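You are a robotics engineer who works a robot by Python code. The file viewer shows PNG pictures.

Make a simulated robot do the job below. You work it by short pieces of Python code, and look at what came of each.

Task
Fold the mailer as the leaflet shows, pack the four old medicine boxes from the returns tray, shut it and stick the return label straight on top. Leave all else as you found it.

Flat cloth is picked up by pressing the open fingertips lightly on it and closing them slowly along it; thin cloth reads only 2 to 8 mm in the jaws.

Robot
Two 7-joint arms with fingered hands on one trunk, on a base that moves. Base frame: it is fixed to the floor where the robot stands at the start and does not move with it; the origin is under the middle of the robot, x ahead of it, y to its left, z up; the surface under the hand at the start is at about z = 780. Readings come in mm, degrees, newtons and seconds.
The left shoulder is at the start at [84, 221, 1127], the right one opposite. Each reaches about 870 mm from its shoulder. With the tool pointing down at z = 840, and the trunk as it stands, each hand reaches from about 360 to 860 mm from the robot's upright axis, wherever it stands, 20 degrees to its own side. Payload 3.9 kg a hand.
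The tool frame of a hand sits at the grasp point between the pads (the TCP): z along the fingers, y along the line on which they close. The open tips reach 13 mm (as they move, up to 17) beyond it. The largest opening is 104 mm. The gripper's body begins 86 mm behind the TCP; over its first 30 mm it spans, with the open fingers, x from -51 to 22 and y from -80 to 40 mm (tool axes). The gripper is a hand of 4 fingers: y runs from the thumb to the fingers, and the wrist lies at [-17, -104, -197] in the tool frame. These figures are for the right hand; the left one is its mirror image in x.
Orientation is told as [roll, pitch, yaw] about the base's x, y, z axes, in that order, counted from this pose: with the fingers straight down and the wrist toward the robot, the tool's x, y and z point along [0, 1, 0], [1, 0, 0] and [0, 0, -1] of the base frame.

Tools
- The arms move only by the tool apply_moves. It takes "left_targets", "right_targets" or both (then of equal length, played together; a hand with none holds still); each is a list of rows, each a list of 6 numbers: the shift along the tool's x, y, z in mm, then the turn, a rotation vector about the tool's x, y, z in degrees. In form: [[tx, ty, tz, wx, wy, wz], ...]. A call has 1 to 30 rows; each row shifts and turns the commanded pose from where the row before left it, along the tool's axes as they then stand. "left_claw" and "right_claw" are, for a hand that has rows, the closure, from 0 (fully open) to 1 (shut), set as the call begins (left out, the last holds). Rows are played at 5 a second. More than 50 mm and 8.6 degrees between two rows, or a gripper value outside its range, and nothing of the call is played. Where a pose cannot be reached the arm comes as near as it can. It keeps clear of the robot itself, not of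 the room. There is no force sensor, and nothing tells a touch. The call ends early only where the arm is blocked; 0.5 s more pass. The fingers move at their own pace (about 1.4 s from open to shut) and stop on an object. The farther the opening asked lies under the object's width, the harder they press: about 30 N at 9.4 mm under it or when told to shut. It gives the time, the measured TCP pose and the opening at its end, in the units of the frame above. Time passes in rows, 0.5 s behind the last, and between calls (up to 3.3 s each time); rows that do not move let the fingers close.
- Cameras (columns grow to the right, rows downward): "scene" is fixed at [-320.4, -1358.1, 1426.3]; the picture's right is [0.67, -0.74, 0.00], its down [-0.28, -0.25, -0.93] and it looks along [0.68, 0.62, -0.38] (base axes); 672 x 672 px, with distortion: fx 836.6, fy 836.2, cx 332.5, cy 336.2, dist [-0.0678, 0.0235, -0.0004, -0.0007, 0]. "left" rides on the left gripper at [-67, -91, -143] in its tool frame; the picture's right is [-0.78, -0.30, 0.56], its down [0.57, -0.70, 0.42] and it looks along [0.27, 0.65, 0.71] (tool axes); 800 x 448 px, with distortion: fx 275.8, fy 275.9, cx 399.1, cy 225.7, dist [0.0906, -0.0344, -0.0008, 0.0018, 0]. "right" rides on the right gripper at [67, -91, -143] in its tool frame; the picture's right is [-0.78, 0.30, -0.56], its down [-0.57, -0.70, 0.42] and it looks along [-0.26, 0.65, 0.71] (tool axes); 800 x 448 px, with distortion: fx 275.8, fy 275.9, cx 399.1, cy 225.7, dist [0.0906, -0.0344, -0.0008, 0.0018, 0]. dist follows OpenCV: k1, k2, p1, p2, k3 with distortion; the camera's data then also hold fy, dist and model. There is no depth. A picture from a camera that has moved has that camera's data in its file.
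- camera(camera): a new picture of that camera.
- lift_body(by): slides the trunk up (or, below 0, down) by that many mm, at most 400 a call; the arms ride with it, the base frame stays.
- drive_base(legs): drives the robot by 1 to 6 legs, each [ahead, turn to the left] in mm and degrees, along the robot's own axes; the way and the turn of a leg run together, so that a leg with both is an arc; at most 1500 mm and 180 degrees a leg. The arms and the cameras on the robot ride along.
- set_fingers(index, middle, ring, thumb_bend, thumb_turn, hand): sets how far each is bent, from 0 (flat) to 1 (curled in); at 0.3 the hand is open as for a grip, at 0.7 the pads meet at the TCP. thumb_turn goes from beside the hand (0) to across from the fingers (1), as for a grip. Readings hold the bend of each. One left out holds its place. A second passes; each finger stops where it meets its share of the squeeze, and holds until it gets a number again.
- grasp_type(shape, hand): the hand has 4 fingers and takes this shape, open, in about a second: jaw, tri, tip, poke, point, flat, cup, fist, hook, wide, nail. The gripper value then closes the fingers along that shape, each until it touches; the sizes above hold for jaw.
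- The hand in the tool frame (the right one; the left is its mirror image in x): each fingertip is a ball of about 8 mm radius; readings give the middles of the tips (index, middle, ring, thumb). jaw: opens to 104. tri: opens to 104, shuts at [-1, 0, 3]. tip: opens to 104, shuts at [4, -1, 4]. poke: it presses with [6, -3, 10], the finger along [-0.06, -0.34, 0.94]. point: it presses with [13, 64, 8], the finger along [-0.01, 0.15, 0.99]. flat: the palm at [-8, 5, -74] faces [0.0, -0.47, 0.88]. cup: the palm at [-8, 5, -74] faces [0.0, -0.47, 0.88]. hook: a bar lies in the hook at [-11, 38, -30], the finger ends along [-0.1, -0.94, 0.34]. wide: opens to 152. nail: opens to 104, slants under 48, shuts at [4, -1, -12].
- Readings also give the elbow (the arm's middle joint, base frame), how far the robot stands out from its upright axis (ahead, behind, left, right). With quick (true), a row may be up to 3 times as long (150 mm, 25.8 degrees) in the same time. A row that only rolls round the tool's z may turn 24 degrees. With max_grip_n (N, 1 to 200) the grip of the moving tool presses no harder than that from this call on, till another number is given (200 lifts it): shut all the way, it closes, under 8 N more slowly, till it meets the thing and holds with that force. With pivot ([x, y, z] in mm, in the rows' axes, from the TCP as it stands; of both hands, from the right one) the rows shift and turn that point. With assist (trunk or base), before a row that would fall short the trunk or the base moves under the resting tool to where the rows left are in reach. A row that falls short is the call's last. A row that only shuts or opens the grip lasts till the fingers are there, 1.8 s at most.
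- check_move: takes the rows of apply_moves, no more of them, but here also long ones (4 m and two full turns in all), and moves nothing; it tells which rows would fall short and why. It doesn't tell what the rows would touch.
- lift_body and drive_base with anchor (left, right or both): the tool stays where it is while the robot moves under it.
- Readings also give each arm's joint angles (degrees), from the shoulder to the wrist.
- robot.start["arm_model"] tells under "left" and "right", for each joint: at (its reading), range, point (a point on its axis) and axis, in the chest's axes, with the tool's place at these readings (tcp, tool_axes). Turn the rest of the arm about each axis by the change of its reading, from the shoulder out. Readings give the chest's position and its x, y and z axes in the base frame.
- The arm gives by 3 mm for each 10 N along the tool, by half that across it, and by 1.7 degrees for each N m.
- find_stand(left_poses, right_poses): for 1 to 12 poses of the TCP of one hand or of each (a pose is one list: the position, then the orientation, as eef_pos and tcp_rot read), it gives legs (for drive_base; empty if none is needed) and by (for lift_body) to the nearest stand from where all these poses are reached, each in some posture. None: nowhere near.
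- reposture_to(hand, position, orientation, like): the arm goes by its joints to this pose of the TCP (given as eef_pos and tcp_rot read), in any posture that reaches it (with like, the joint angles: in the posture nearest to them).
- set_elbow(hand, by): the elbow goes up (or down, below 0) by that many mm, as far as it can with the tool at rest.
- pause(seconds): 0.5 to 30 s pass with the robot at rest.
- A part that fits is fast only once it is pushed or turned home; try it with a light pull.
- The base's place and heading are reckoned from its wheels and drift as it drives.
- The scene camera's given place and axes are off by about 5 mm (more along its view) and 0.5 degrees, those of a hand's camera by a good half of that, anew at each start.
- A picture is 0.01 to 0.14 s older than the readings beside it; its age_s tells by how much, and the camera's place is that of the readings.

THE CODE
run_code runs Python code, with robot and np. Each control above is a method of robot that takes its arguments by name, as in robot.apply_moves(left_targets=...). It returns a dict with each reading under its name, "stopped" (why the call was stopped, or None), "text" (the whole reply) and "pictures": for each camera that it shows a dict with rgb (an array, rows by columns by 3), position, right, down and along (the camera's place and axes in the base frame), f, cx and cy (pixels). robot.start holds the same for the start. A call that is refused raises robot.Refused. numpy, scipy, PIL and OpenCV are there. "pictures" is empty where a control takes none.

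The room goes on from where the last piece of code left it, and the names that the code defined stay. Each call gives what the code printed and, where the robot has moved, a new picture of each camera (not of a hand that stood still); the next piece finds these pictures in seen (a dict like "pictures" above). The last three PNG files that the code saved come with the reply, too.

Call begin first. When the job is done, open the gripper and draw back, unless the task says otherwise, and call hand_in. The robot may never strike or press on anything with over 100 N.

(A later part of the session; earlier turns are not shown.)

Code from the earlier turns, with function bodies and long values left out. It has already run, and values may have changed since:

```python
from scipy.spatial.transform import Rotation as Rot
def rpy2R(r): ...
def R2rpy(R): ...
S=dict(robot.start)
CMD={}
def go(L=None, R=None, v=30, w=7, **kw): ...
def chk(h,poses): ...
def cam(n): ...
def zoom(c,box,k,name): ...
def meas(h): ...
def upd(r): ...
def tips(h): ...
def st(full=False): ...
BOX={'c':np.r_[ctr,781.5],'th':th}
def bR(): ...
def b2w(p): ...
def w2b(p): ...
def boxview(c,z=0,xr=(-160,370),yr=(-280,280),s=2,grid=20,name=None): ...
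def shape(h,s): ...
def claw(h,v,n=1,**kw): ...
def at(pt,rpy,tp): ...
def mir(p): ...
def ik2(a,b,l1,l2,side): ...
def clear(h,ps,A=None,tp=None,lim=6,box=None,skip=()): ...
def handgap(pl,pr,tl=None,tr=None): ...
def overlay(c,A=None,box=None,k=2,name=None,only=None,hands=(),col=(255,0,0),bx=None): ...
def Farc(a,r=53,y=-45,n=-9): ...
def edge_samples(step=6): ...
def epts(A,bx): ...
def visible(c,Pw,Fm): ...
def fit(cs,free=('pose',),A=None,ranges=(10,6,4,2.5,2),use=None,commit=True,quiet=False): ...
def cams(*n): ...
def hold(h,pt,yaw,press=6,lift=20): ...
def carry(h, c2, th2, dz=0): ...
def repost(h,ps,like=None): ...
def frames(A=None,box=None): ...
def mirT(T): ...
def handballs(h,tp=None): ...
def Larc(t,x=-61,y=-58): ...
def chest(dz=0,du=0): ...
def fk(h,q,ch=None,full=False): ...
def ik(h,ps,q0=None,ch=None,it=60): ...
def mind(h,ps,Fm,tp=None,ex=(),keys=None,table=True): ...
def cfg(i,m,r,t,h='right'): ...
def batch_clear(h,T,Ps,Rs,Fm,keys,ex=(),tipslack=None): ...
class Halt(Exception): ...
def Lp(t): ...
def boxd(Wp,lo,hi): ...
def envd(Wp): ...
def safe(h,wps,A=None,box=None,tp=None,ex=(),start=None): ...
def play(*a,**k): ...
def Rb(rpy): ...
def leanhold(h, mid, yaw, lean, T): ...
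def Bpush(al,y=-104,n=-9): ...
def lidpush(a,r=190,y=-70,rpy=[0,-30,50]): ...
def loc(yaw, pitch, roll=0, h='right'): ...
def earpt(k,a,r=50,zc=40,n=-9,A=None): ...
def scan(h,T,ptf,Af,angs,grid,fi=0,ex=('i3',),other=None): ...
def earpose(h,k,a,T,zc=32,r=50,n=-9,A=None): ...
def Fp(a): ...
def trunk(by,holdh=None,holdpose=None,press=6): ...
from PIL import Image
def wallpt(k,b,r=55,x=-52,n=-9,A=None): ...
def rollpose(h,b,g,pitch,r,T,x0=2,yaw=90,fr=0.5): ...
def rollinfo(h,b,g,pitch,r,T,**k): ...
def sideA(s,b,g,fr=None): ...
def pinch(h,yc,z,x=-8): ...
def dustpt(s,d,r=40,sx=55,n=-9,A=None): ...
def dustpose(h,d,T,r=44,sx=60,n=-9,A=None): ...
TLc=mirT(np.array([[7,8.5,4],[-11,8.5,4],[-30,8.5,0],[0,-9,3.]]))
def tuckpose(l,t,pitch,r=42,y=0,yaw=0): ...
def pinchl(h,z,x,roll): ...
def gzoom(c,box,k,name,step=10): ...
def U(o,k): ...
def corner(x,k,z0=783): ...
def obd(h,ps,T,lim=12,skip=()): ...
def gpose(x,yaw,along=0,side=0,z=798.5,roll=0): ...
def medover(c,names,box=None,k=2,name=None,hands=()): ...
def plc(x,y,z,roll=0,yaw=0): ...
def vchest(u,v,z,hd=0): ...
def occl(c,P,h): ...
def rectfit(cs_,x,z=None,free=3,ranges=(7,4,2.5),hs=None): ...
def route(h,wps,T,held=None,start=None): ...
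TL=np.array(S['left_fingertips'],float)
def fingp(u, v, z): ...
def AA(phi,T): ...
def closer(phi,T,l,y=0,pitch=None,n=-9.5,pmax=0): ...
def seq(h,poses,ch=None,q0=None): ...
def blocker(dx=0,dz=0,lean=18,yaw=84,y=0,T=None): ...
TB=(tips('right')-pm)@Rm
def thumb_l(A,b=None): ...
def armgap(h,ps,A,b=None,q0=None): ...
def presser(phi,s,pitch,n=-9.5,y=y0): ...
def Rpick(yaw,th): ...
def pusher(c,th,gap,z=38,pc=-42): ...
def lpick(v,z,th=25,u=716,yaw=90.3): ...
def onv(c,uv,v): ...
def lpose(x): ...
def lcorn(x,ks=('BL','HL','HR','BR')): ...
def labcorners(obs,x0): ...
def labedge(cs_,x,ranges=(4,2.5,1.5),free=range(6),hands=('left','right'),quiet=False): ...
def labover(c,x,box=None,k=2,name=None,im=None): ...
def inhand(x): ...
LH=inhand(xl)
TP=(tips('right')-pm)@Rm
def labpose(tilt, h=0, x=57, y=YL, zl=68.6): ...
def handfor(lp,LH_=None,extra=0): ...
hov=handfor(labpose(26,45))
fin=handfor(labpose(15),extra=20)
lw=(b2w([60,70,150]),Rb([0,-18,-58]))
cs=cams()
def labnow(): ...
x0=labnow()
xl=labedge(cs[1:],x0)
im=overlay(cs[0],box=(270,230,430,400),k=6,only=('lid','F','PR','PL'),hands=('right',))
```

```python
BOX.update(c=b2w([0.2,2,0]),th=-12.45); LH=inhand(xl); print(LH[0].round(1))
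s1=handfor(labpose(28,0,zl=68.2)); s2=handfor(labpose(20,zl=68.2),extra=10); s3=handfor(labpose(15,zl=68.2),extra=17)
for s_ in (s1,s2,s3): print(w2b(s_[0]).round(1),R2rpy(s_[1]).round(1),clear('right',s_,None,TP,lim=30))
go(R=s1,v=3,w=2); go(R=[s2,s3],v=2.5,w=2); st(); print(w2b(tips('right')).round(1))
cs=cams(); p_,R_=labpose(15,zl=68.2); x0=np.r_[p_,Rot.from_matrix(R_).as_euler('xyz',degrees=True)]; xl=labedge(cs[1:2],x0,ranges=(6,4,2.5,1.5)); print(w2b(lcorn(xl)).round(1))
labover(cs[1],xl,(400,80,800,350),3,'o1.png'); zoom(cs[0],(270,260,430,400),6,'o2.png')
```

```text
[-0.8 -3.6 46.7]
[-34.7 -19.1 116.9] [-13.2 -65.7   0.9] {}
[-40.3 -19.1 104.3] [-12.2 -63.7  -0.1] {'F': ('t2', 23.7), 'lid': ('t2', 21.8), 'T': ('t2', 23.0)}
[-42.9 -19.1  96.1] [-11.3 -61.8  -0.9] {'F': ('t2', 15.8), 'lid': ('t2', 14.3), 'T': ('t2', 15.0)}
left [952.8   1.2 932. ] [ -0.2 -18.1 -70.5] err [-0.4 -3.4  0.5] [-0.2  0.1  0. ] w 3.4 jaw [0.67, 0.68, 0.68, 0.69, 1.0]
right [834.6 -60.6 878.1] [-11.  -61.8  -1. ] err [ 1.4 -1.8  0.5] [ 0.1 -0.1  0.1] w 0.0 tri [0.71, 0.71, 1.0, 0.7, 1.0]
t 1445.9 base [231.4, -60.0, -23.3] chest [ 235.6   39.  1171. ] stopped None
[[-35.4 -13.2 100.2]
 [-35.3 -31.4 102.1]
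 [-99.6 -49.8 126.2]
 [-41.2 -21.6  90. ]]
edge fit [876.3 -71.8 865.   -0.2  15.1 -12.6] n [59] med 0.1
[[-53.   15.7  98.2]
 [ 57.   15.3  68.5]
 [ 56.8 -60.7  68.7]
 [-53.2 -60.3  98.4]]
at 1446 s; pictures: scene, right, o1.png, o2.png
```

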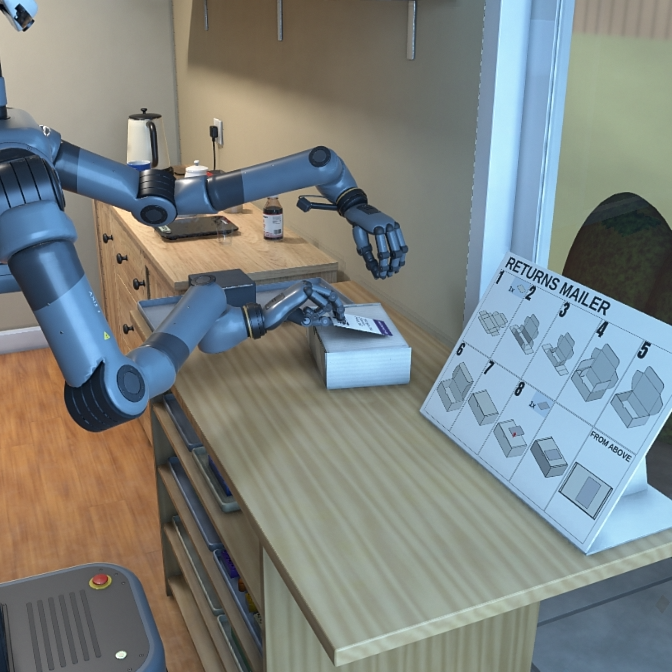

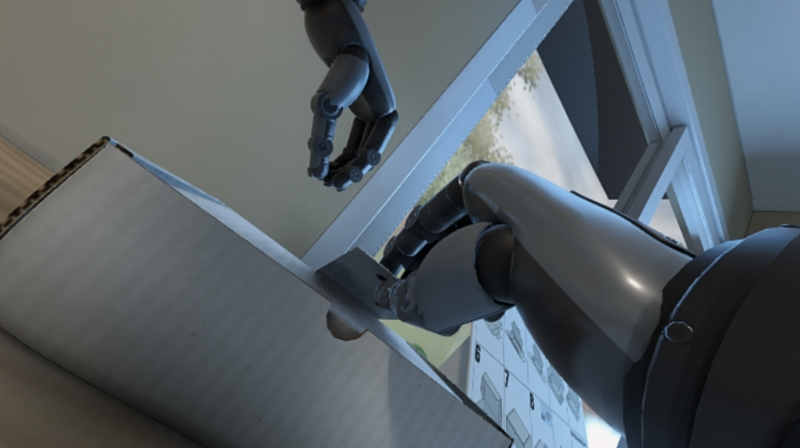

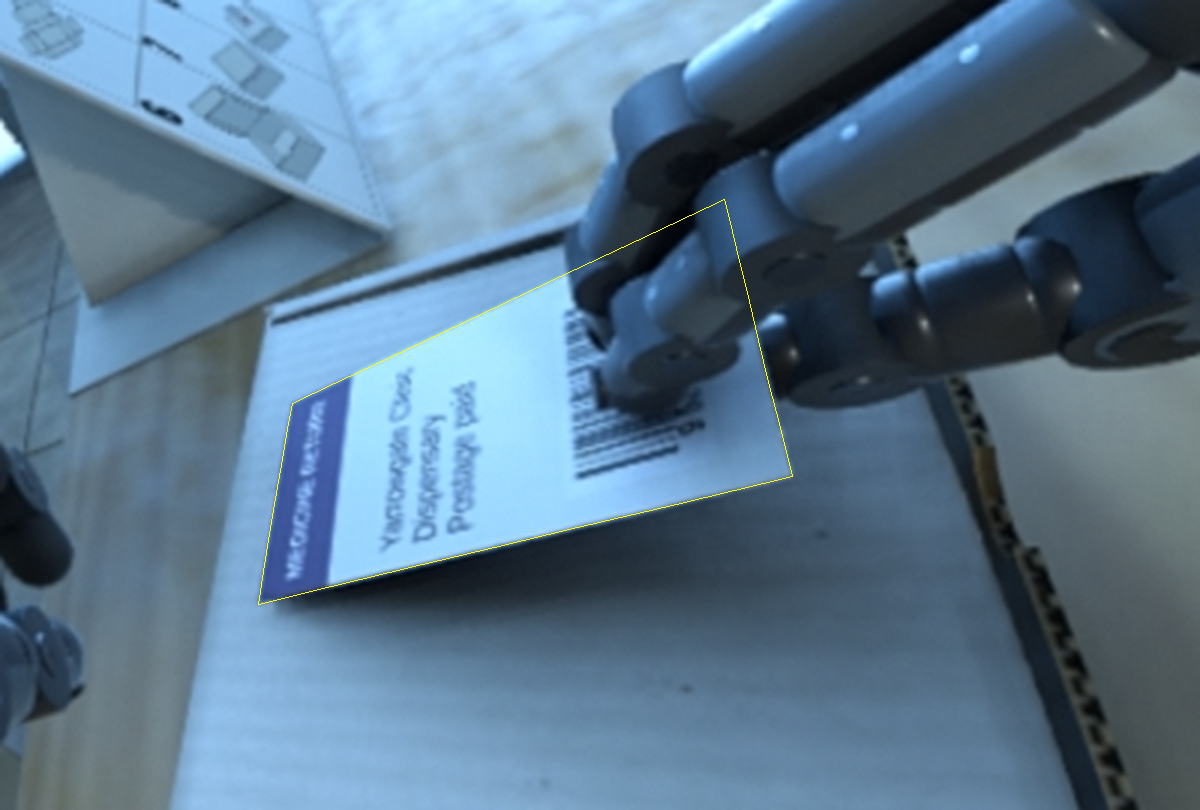

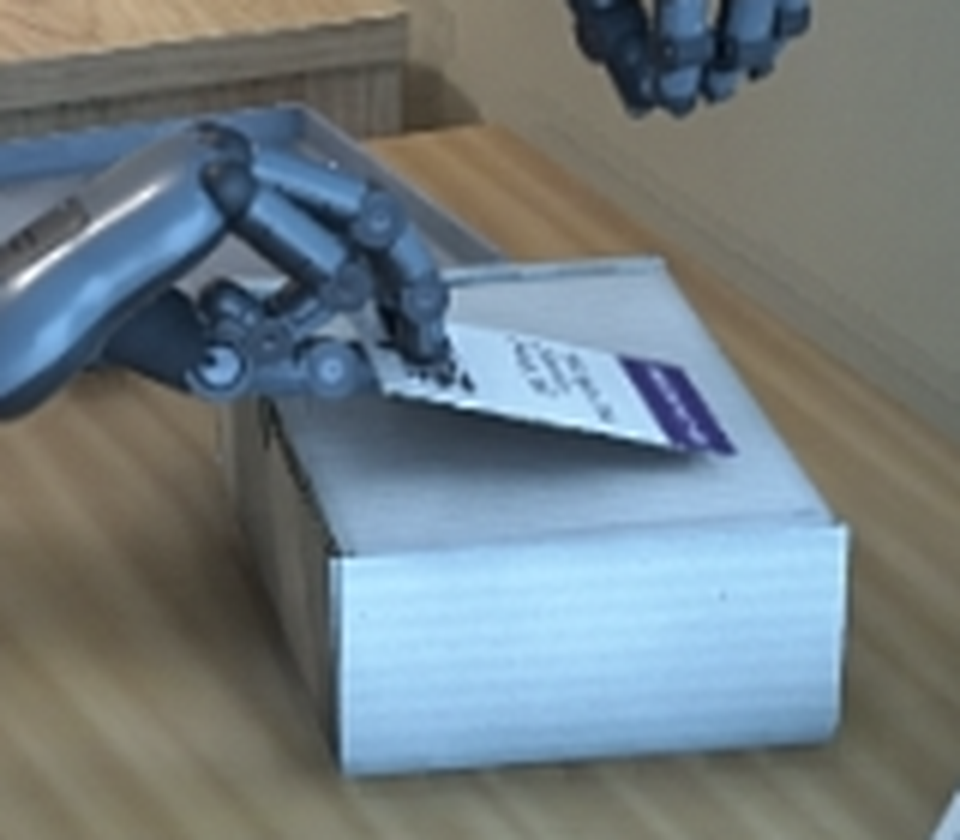

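```python
s4=handfor(labpose(11.5,zl=68.2),extra=23); print(clear('right',s4,None,TP,lim=30))
go(R=s4,v=2,w=2)
def labcheck(x0,rg=(6,4,2.5,1.5),nm='o1.png'):
    c=cam('left'); x=labedge([c],x0,ranges=rg); print(w2b(lcorn(x)).round(1).tolist()); labover(c,x,(400,80,800,350),3,nm); return x
upd(robot.set_fingers(index=0.58,middle=0.58,hand='right')); st(); print(w2b(tips('right')).round(1))
upd(robot.camera(camera='left')) if 0 else None
```

```text
{'F': ('t2', 10.8), 'lid': ('t2', 9.4), 'T': ('t2', 9.8)}
left [952.8   1.2 932. ] [ -0.2 -18.1 -70.5] err [-0.4 -3.4  0.5] [-0.2  0.1  0. ] w 3.4 jaw [0.67, 0.68, 0.68, 0.69, 1.0]
right [832.5 -60.4 871.6] [ -9.7 -59.3  -2.1] err [ 0.6 -1.9 -0.1] [ 0.3 -0.   0.1] w 7.4 fingers [0.66, 0.66, 1.0, 0.7, 1.0]
t 1448.3 base [231.4, -60.0, -23.3] chest [ 235.6   38.9 1171. ] stopped None
[[ -33.1  -11.7   99.9]
 [ -33.9  -30.1  101.1]
 [-100.3  -50.2  122.2]
 [ -44.1  -20.4   82.4]]
at 1448 s; pictures: scene, right
```

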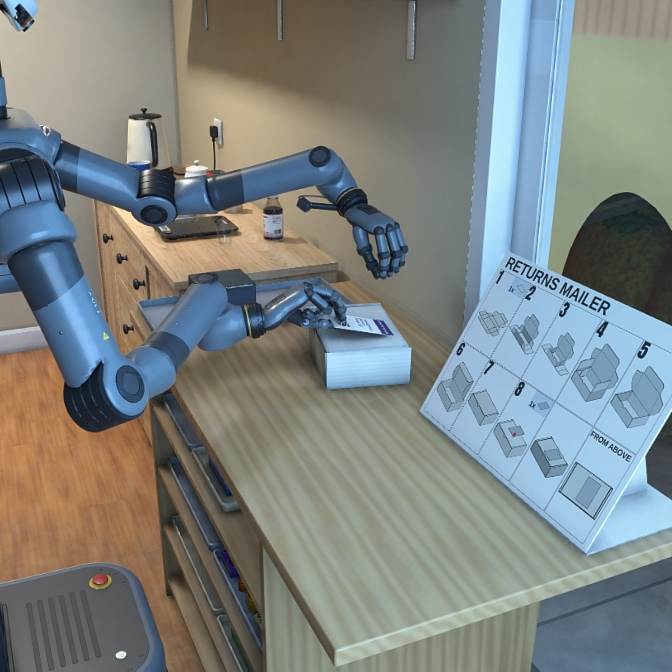

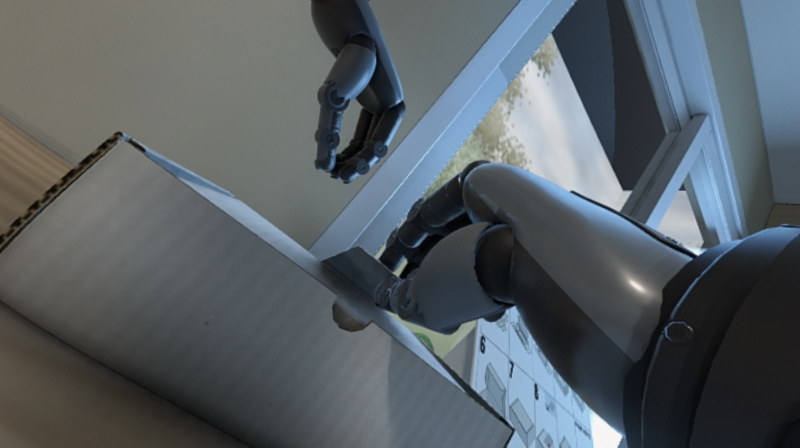

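```python
upd(robot.pause(seconds=1)); st(); print(w2b(tips('right')).round(1))
p_,R_=labpose(12,zl=68.2); xl=labcheck(np.r_[p_,Rot.from_matrix(R_).as_euler('xyz',degrees=True)],nm='o1.png')
back=-bR()[:,0]
go(R=(s4[0]+back*5,s4[1]),v=2); st(); print(w2b(tips('right')).round(1))
xl=labcheck(xl,nm='o2.png')
```

```text
left [952.8   1.2 931.9] [ -0.2 -18.1 -70.5] err [-0.4 -3.4  0.4] [-0.2  0.1  0. ] w 3.4 jaw [0.67, 0.68, 0.68, 0.69, 1.0]
right [832.6 -60.5 871.6] [ -9.9 -59.2  -2.1] err [ 0.7 -2.  -0.1] [ 0.2  0.1 -0. ] w 16.3 fingers [0.58, 0.61, 1.0, 0.72, 1.0]
t 1449.3 base [231.4, -60.0, -23.3] chest [ 235.6   38.9 1171. ] stopped None
[[ -28.1   -9.7  108. ]
 [ -29.3  -29.7  106.7]
 [-100.2  -50.   122.4]
 [ -44.   -20.5   82.4]]
edge fit [876.8 -71.  862.9  -0.1  12.9 -11.5] n [63] med 0.1
[[-54.0, 15.5, 94.0], [57.1, 17.4, 68.6], [58.4, -58.6, 68.8], [-52.7, -60.5, 94.2]]
left [952.8   1.2 931.9] [ -0.2 -18.1 -70.5] err [-0.4 -3.4  0.4] [-0.2  0.1  0. ] w 3.4 jaw [0.67, 0.68, 0.68, 0.69, 1.0]
right [828.8 -57.6 872.7] [ -9.9 -59.2  -2.1] err [ 1.7 -0.2  1. ] [ 0.2  0.1 -0. ] w 17.4 fingers [0.57, 0.58, 1.0, 0.73, 1.0]
t 1450.2 base [231.4, -60.0, -23.3] chest [ 235.6   38.9 1171. ] stopped None
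[[ -31.9   -7.2  108.8]
 [ -31.6  -28.   111.6]
 [-104.6  -48.   123.5]
 [ -48.4  -18.4   83.5]]
edge fit [876.5 -71.3 862.4  -0.4  12.7 -11.6] n [62] med 0.09
[[-54.2, 15.2, 93.2], [57.0, 16.9, 68.1], [58.3, -59.1, 68.7], [-52.9, -60.8, 93.7]]
at 1450 s; pictures: scene, right, o1.png, o2.png
```

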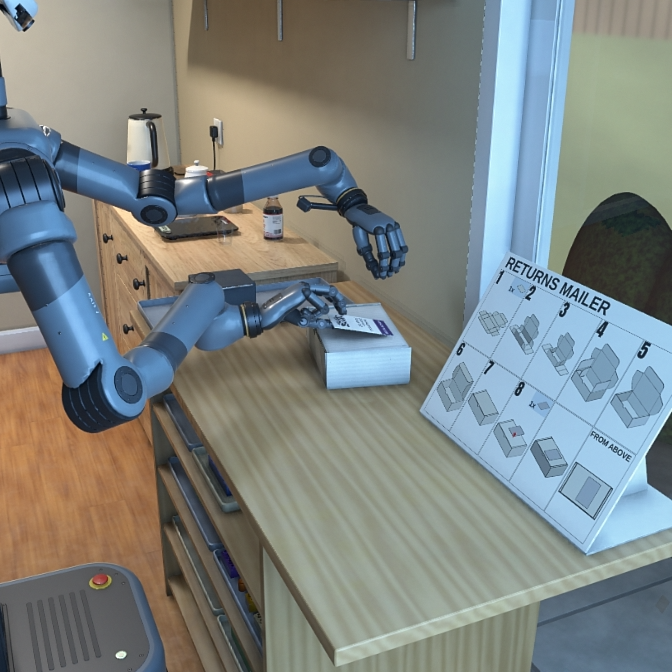

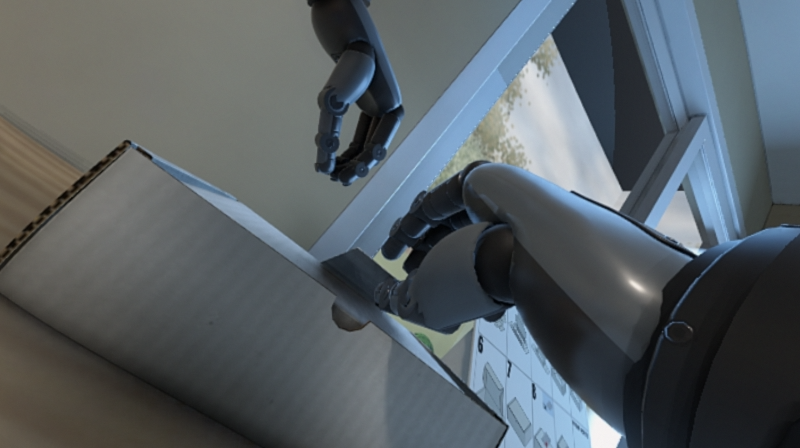

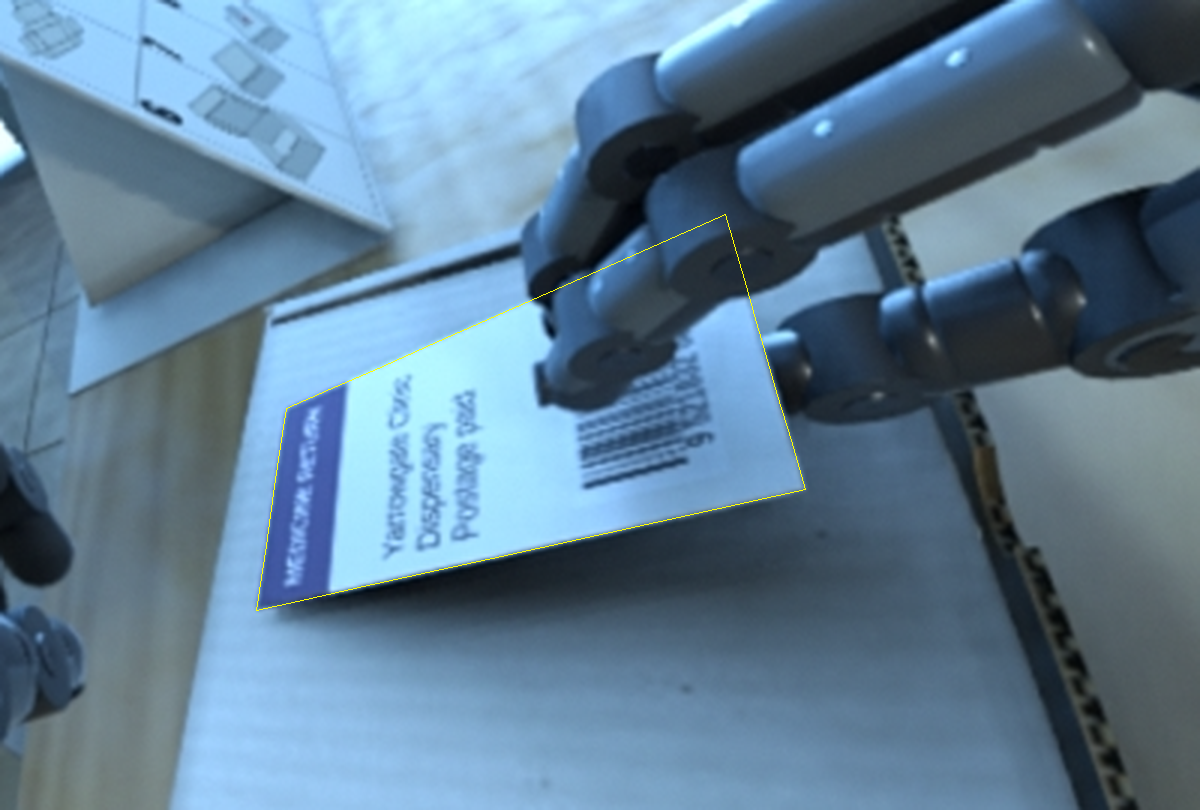

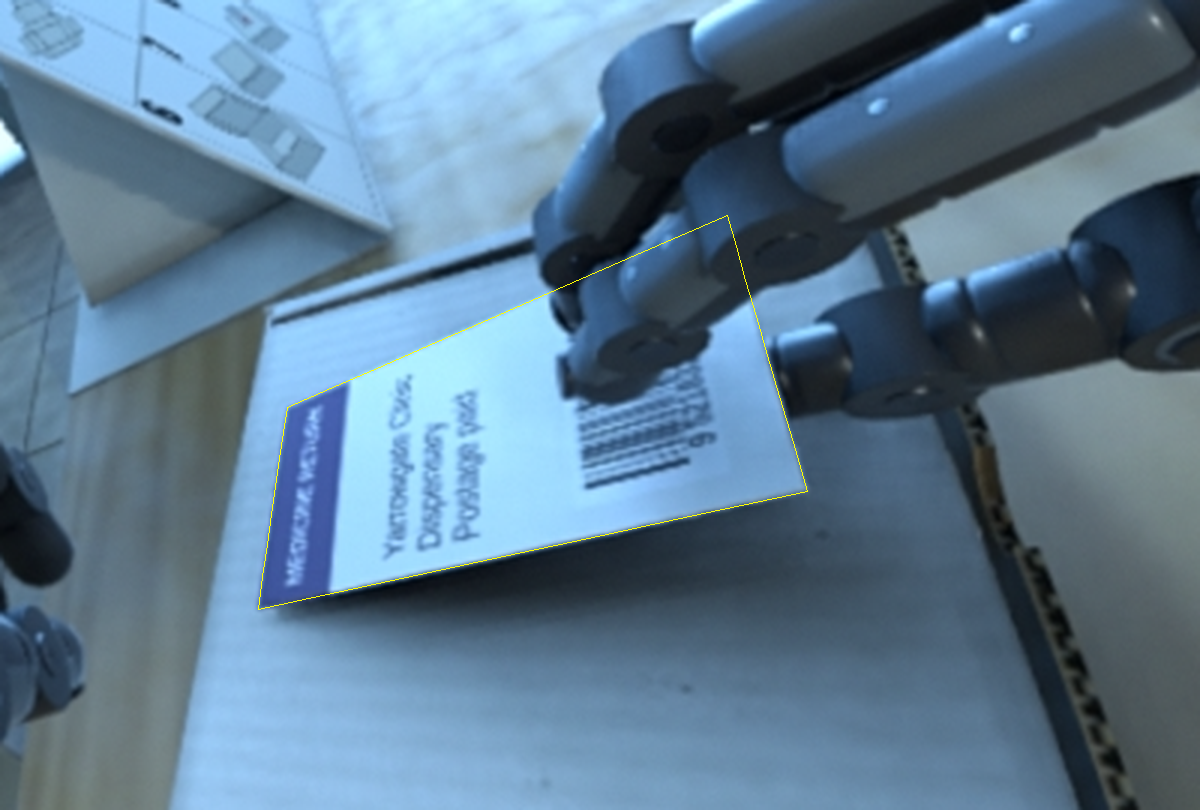

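```python
go(R=[(s4[0]+back*10+[0,0,-3],s4[1]),(s4[0]+back*24+[0,0,-3],s4[1])],v=1.5); st()
go(R=[(s4[0]+back*45+[0,0,2],s4[1])],v=6)
p_,R_=labpose(-0.8,zl=68.2); xl=labcheck(np.r_[p_,Rot.from_matrix(R_).as_euler('xyz',degrees=True)],nm='o1.png')
zoom(cam('scene'),(270,260,430,400),6,'o2.png')
```

```text
left [952.8   1.2 932. ] [ -0.2 -18.1 -70.5] err [-0.4 -3.4  0.5] [-0.2  0.1  0. ] w 3.4 jaw [0.67, 0.68, 0.68, 0.69, 1.0]
right [809.8 -53.9 868.8] [ -9.9 -59.2  -2.1] err [ 1.3 -0.5  0.1] [ 0.2  0.1 -0. ] w 17.4 fingers [0.57, 0.58, 1.0, 0.73, 1.0]
t 1453.2 base [231.4, -60.0, -23.3] chest [ 235.6   39.  1171. ] stopped None
edge fit [877.2 -72.7 847.3  -0.2  -2.  -11.1] n [80] med 0.1
[[-54.8, 13.6, 63.7], [59.1, 16.2, 67.6], [60.8, -59.8, 67.9], [-53.1, -62.4, 63.9]]
at 1454 s; pictures: scene, right, o1.png, o2.png
```

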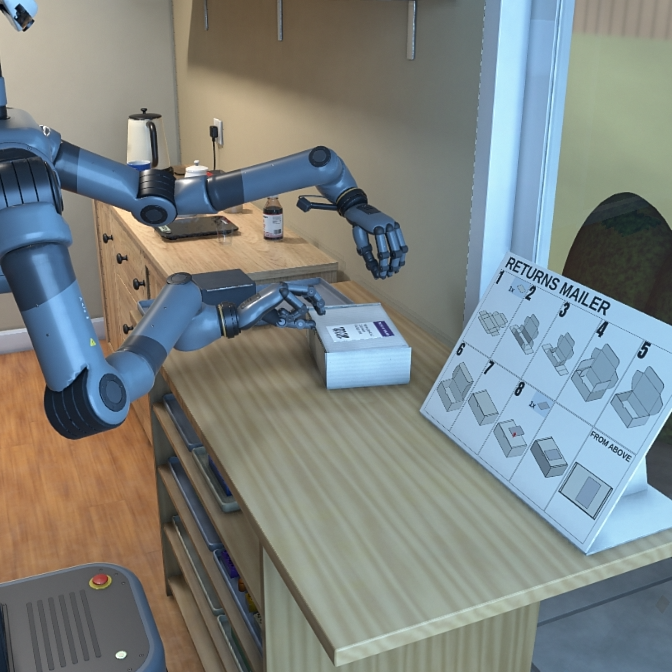

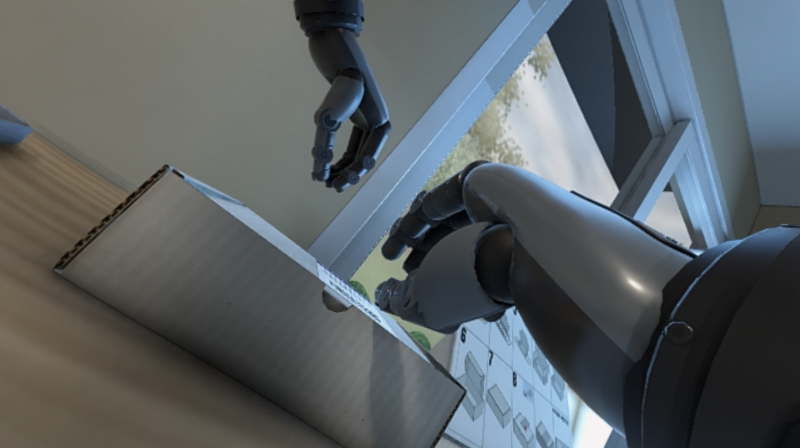

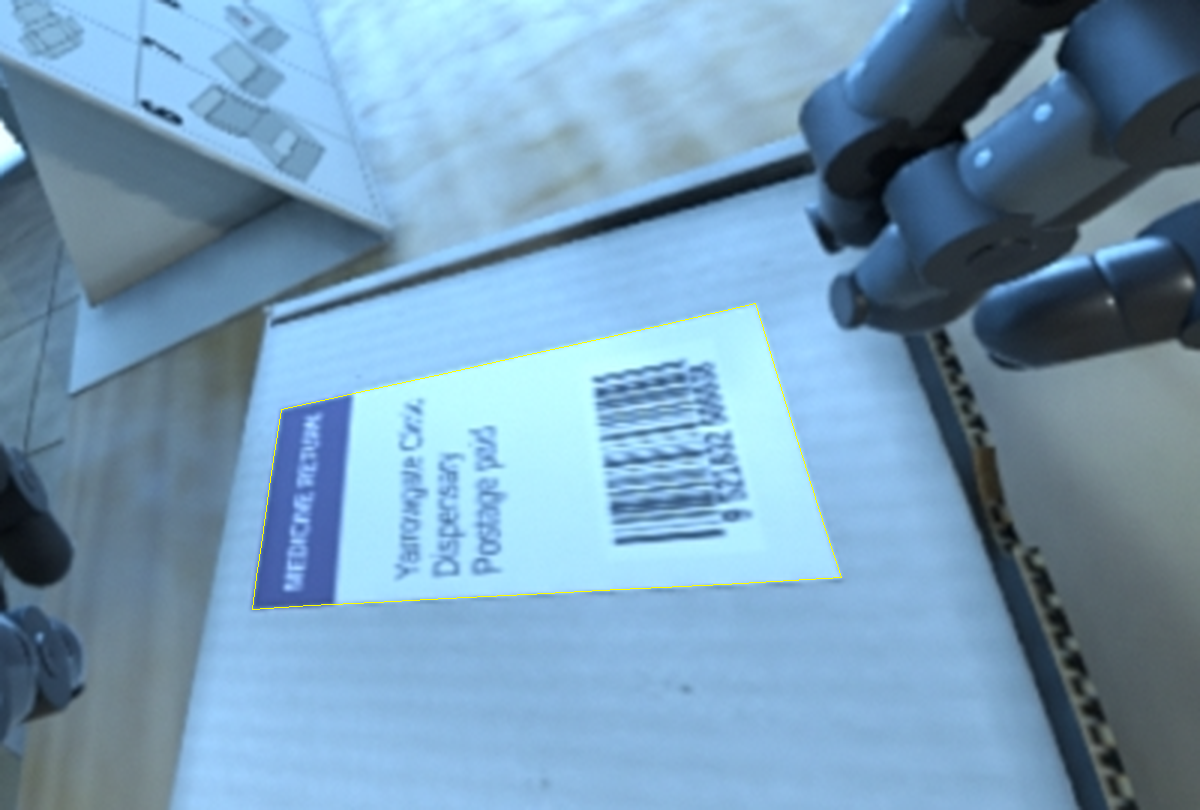

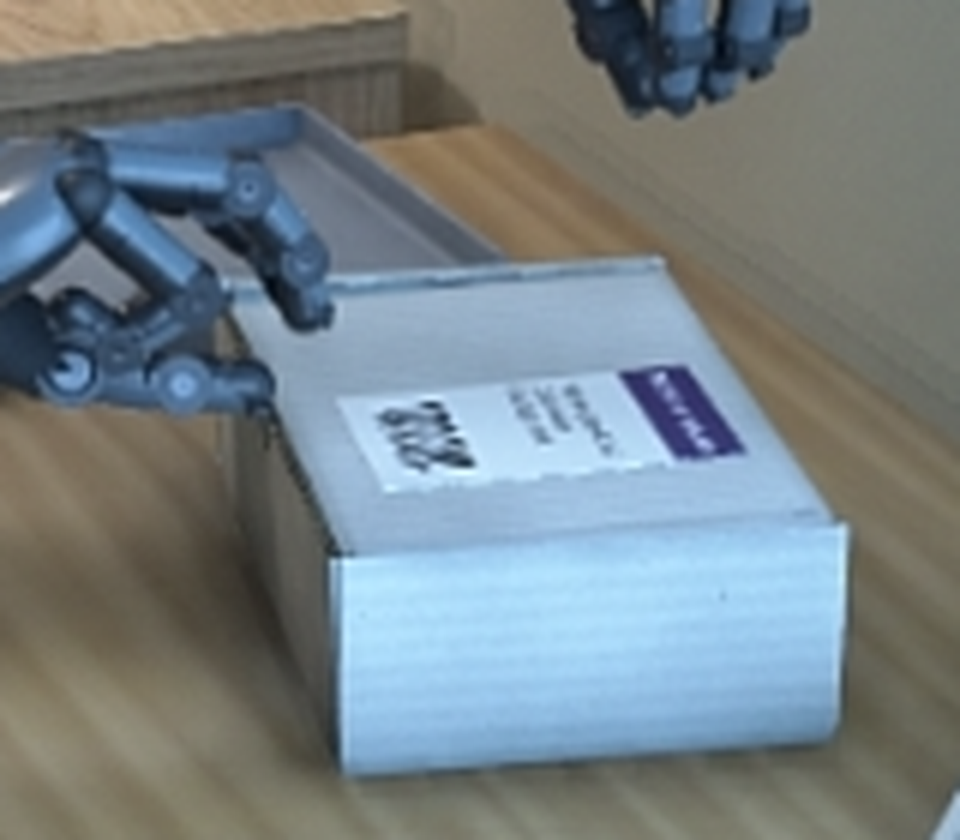

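```python
p,R_=CMD['right']
go(R=[(p+back*25+[0,0,40],R_),(np.array([770,-230,960.]),Rpick(0,40))],v=20)
pm,Rm=meas('left'); TLp=(tips('left')-pm)@Rm; print(TLp.round(1))
Rp=Rb([0,-8,-50]); xl0=xl.copy()
def lpt(a,b): p,R=lpose(xl0); return p+R@[a,b,0]
low=(TLp@Rp.T)[:,2].argmin(); print(low,(TLp@Rp.T).round(1))
def pp(a,b,h): return at(lpt(a,b)+[0,0,8.5+h],Rp,TLp[low])
print(chk('left',[pp(0,0,30),pp(0,0,-3),pp(42,-25,-3),pp(42,25,-3),pp(-42,25,-3),pp(-42,-25,-3)])[:200], handgap(pp(-42,-25,0),CMD['right'],TLp,TP))
go(L=pp(0,0,25),v=15); go(L=pp(0,0,4),v=6)
for h in (1,-1,-3,-4.5):
    go(L=pp(0,0,h),v=2); print(h,(meas('left')[0]-CMD['left'][0]).round(1),w2b(tips('left'))[:,2].round(1),S['left_bend'])
upd(robot.pause(seconds=2))
```

```text
[[ -8.4  10.6   3.9]
 [ 10.6  10.5   4.5]
 [ 29.7  11.6   0.3]
 [ -0.2 -10.9   2.7]]
3 [[ -2.3 -13.7  -2.4]
 [ 14.5  -4.9  -3. ]
 [ 31.7   3.5   1.3]
 [ -5.    9.1  -4.2]]
every row is in reach
left fingertips at the last pose, as now bent (base frame): [[717.0, -444.0, 853.0], [736.0, -441.0, 853.0], [755.0, -441.0, 857.0], [723.0, -421.0, 851.0]] (102.4, 'i1', 'i3')
1 [-0.3 -1.8  3.4] [80.5 79.9 84.2 78.7] [0.67, 0.68, 0.68, 0.69, 1.0]
-1 [ 0.  -2.2  4. ] [79.1 78.5 82.8 77.3] [0.67, 0.68, 0.68, 0.68, 1.0]
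-3 [-0.2 -2.4  5.5] [78.6 78.  82.3 77.2] [0.67, 0.68, 0.68, 0.67, 1.0]
-4.5 [-0.1 -2.5  7.9] [79.5 78.9 83.2 77.1] [0.67, 0.68, 0.68, 0.69, 1.0]
at 1466 s; pictures: scene, right, left
```

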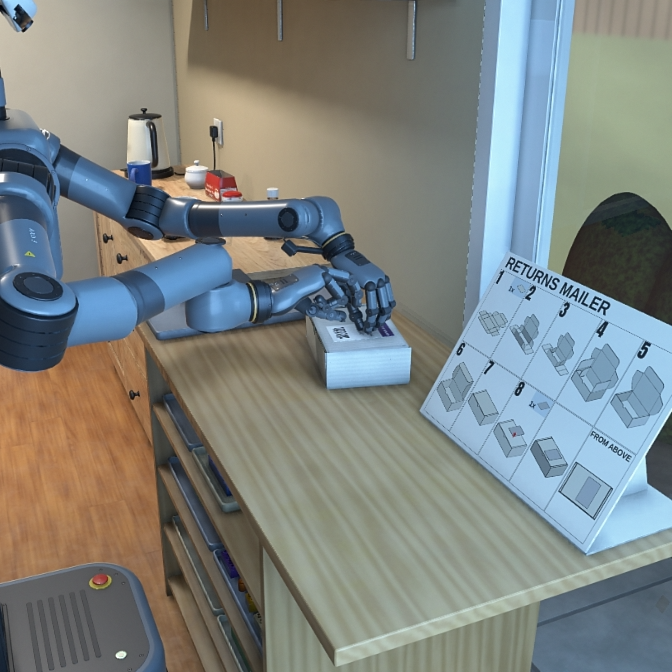

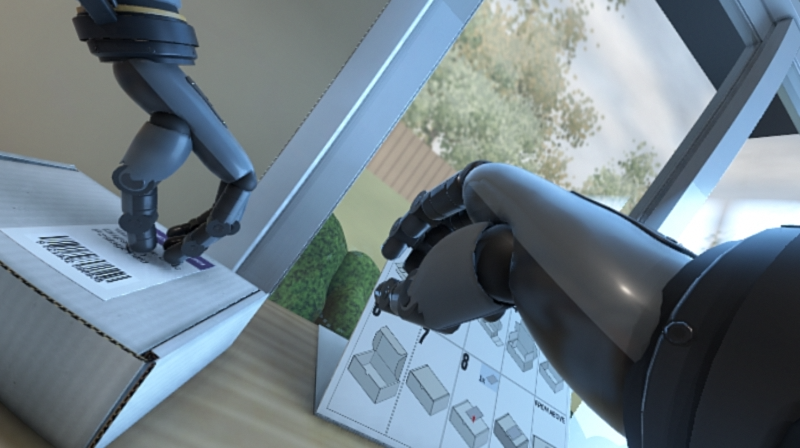

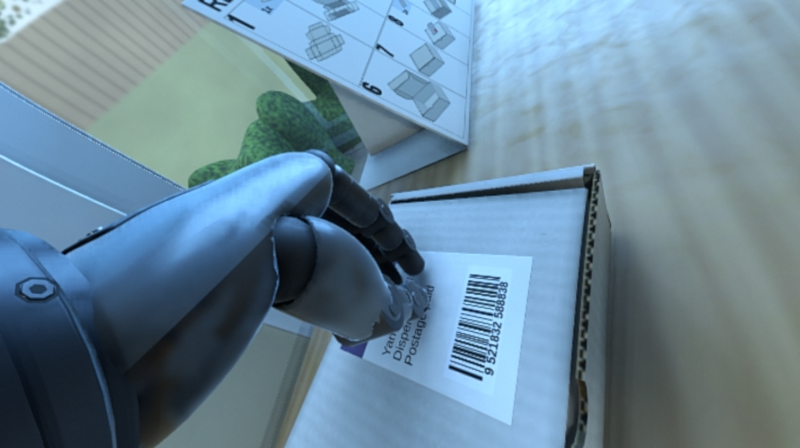

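```python
go(L=pp(0,0,18),v=6)
cur=(0,0)
for a,b in [(40,28),(38,-12),(-48,-14),(-48,28),(-22,6)]:
    go(L=[pp(a,b,18),pp(a,b,6)],v=12); go(L=pp(a,b,-0.5),v=2.5); upd(robot.pause(seconds=1))
    print(a,b,(meas('left')[0]-CMD['left'][0]).round(1),w2b(tips('left'))[:,2].round(1))
    go(L=pp(a,b,18),v=7)
vw=(b2w([40,60,140]),Rb([0,-10,-45]))
go(L=vw,v=15,left_claw=0.3); claw('left',0.3,n=3); st()
cs=cams(); xl=labedge([cs[1]],xl0); print(w2b(lcorn(xl)).round(1).tolist())
boxview(cs[1],67,(-100,100),(-135,135),s=4.5,grid=0,name='o1.png')
```

```text
40 28 [-0.1 -1.8  4.3] [81.2 80.5 84.8 79.1]
38 -12 [ 1.  -1.5  5.3] [82.2 81.6 85.8 80.1]
-48 -14 [ 0.3 -1.   5.5] [79.5 78.9 83.1 78. ]
-48 28 [ 0.5 -1.7  5.1] [78.9 78.3 82.5 76.6]
-22 6 [ 1.7 -2.5  4.1] [78.9 78.3 82.6 77.2]
left [935.2   0.5 924.1] [  0.1 -10.2 -57.3] err [4.  0.  2.6] [-0.1 -0.2  0.2] w 73.4 jaw [0.42, 0.42, 0.42, 0.42, 0.99]
right [ 772.  -231.5  956.7] [  0.5 -49.9  -0.5] err [ 2.  -1.5 -3.3] [ 0.3  0.1 -0.1] w 17.4 fingers [0.57, 0.58, 1.0, 0.73, 1.0]
t 1492.4 base [231.4, -60.0, -23.3] chest [ 236.8   39.1 1167.6] stopped None
edge fit [877.9 -72.9 847.1  -0.2  -2.  -11.2] n [79] med 0.11
[[-54.1, 13.6, 63.6], [59.8, 16.0, 67.5], [61.5, -59.9, 67.7], [-52.4, -62.4, 63.8]]
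at 1492 s; pictures: scene, left, o1.png
```

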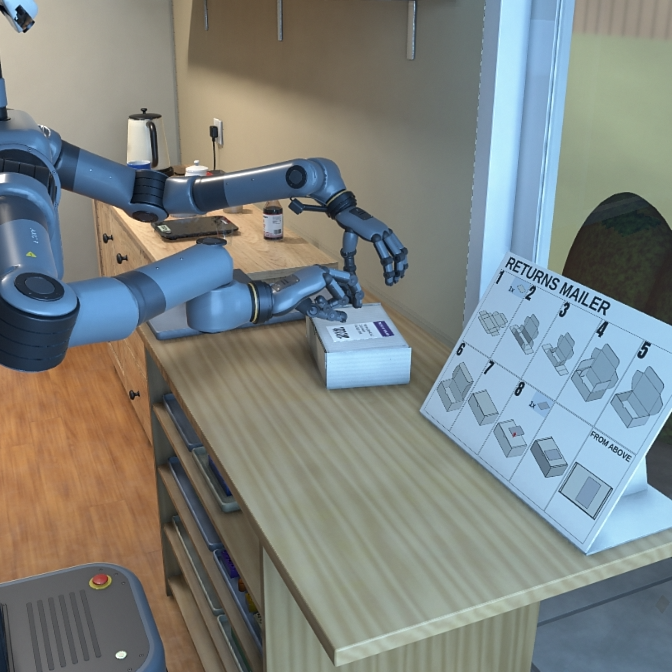

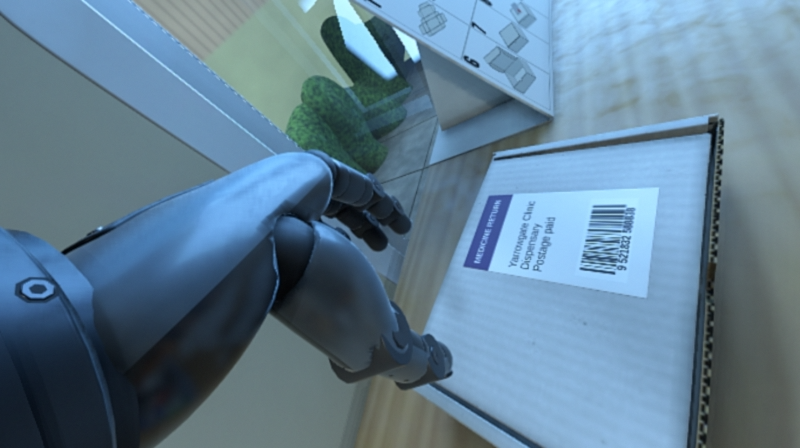

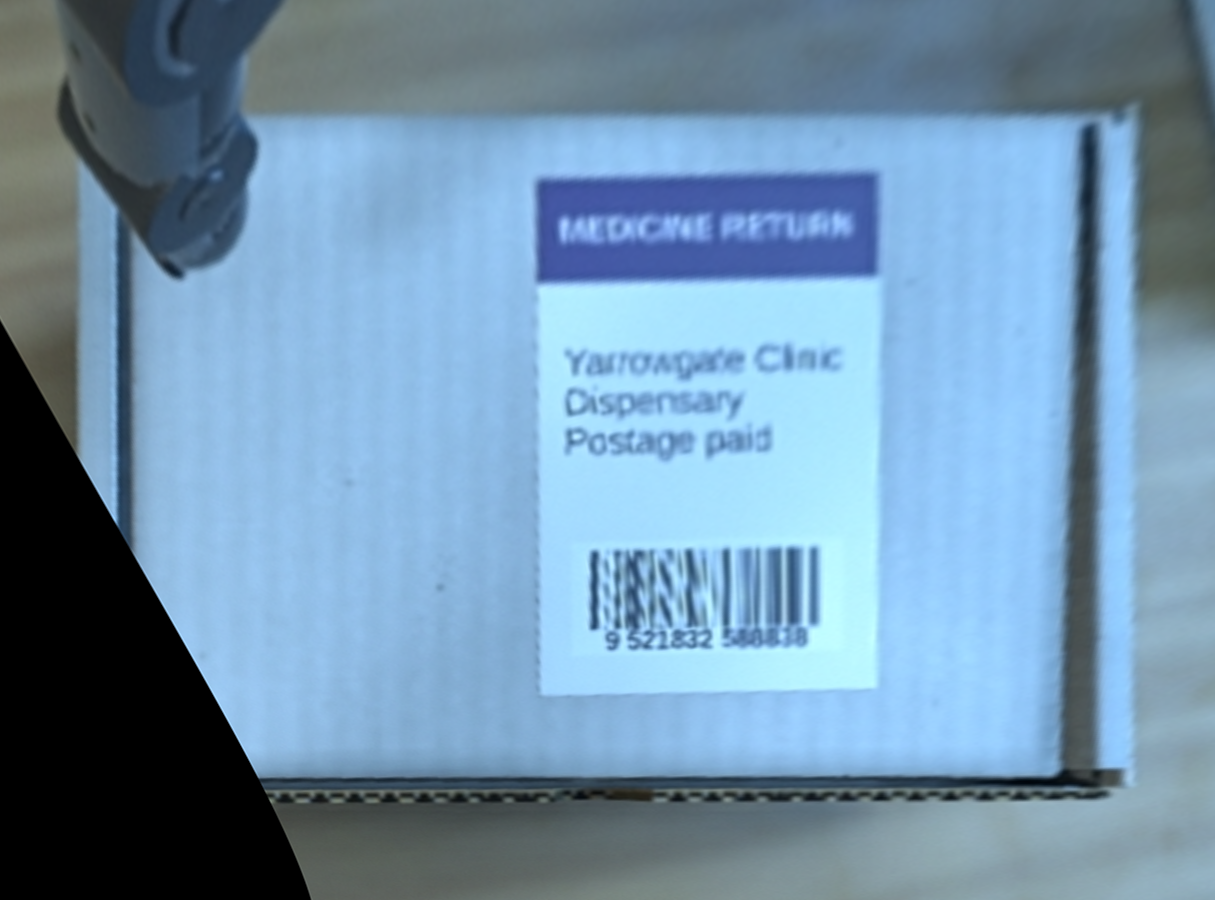

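```python
cA=cs[1]
go(L=pp(-35,0,25),v=15,left_claw=0.95); claw('left',0.95,n=3)
go(L=pp(-35,0,6),v=8); go(L=pp(-35,0,2),v=2); print((meas('left')[0]-CMD['left'][0]).round(1)); c1=cam('right')
go(L=pp(-35,8,2),v=2); print((meas('left')[0]-CMD['left'][0]).round(1),w2b(tips('left')).round(1)); c2=cam('right')
go(L=pp(-35,8,20),v=7)
go(L=vw,v=15,left_claw=0.3); claw('left',0.3,n=3); st()
cs=cams(); xl2=labedge([cs[1]],xl); print(w2b(lcorn(xl2)).round(1).tolist())
a=np.asarray(boxview(cA,67,(-100,100),(-135,135),s=3,grid=0).convert('L')); b=np.asarray(boxview(cs[1],67,(-100,100),(-135,135),s=3,grid=0).convert('L'))
Image.fromarray(np.dstack([a,b,b])).save('o1.png')
```

```text
[ 3.3 -1.4  1.6]
[ 1.7 -3.1  3. ] [[-21.5 -40.7  78.8]
 [ -6.6 -27.8  81. ]
 [  7.1 -15.3  82.1]
 [-29.3 -19.4  78.4]]
left [932.8   0.1 921.4] [  0.1 -10.2 -57.5] err [ 1.5 -0.4 -0.1] [-0.1 -0.2 -0. ] w 70.8 jaw [0.42, 0.42, 0.42, 0.43, 0.99]
right [ 772.  -231.5  956.7] [  0.6 -49.8  -0.5] err [ 2.  -1.5 -3.3] [ 0.4  0.2 -0. ] w 17.4 fingers [0.57, 0.58, 1.0, 0.73, 1.0]
t 1501.8 base [231.4, -60.0, -23.3] chest [ 236.6   38.8 1171.3] stopped None
edge fit [875.2 -72.7 848.7   0.   -1.9 -11.3] n [79] med 0.1
[[-56.7, 13.3, 65.4], [57.3, 15.5, 69.1], [58.7, -60.5, 69.1], [-55.2, -62.7, 65.4]]
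at 1502 s; pictures: scene, o1.png
```

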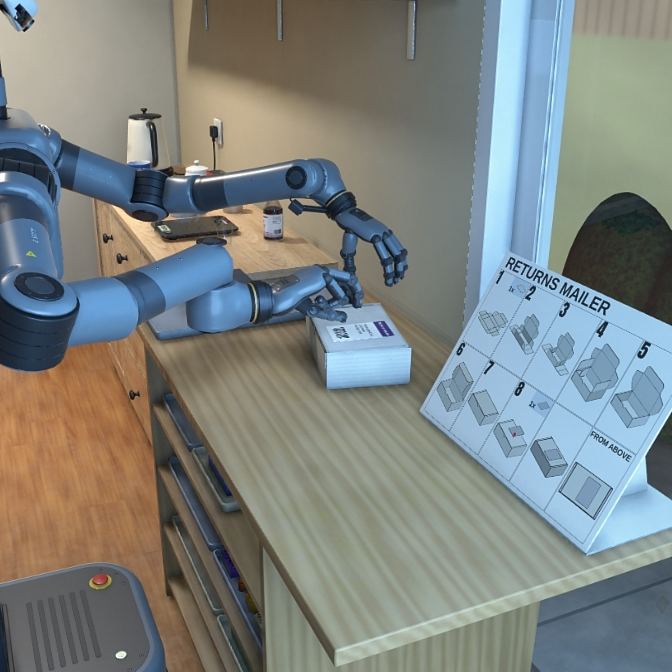

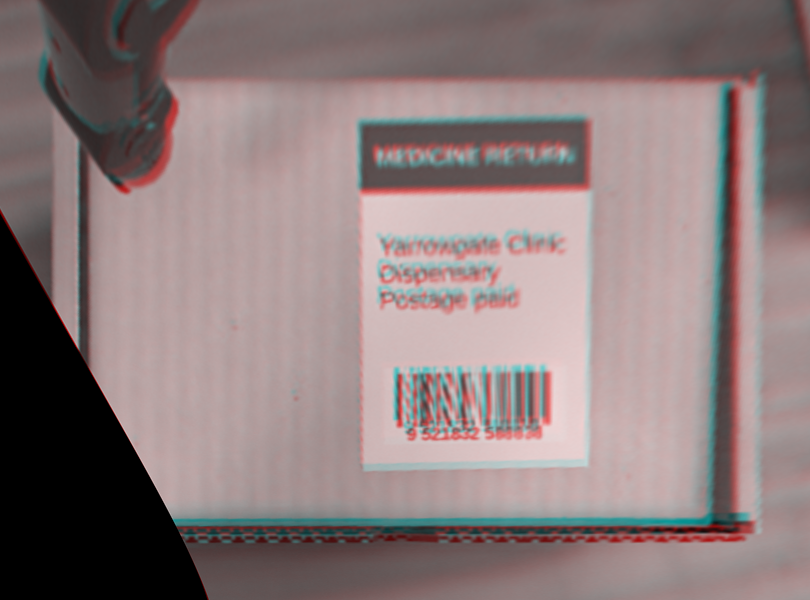

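```python
lf=[(np.array([860,60,980.]),rpy2R([0,-15,-40])),(np.array([740,170,1010.]),rpy2R([0,-25,-25]))]
rf=(np.array([700,-380,1020.]),Rpick(20,48))
print(chk('left',lf)[:80],chk('right',[rf])[:80],safe('right',[rf],tp=TB),route('left',lf,TL))
go(L=lf,v=22,left_claw=0.0); go(R=rf,v=20); shape('right','jaw'); claw('right',0.0,n=6,max_grip_n=200)
upd(robot.pause(seconds=10)); st()
cs=cams(); zoom(cs[0],(130,250,430,410),4,'o1.png'); zoom(cs[2],(0,0,400,300),3,'o2.png'); zoom(cs[1],(400,0,800,448),2.5,'o3.png')
```

```text
every row is in reach
left fingertips at the last pose, as now bent (base frame) every row is in reach
right fingertips at the last pose, as now bent (base frame ((114.3, 'SR', 't3', 0), (179.4, 'leaf', 'm3', 0)) {}
left [ 740.8  168.1 1010.3] [  0.  -24.9 -24.8] err [ 0.8 -1.9  0.3] [0.  0.1 0.2] w 95.3 jaw [0.31, 0.3, 0.3, 0.36, 0.97]
right [ 700.5 -380.2 1019.9] [  0.4 -41.9  19.8] err [ 0.5 -0.2 -0.1] [0.2 0.2 0.1] w 102.5 jaw [0.33, 0.3, 0.3, 0.3, 0.98]
t 1521.8 base [231.4, -60.0, -23.3] chest [ 236.5   38.9 1171.4] stopped None
at 1524 s; pictures: scene, right, left, o1.png, o2.png, o3.png
```

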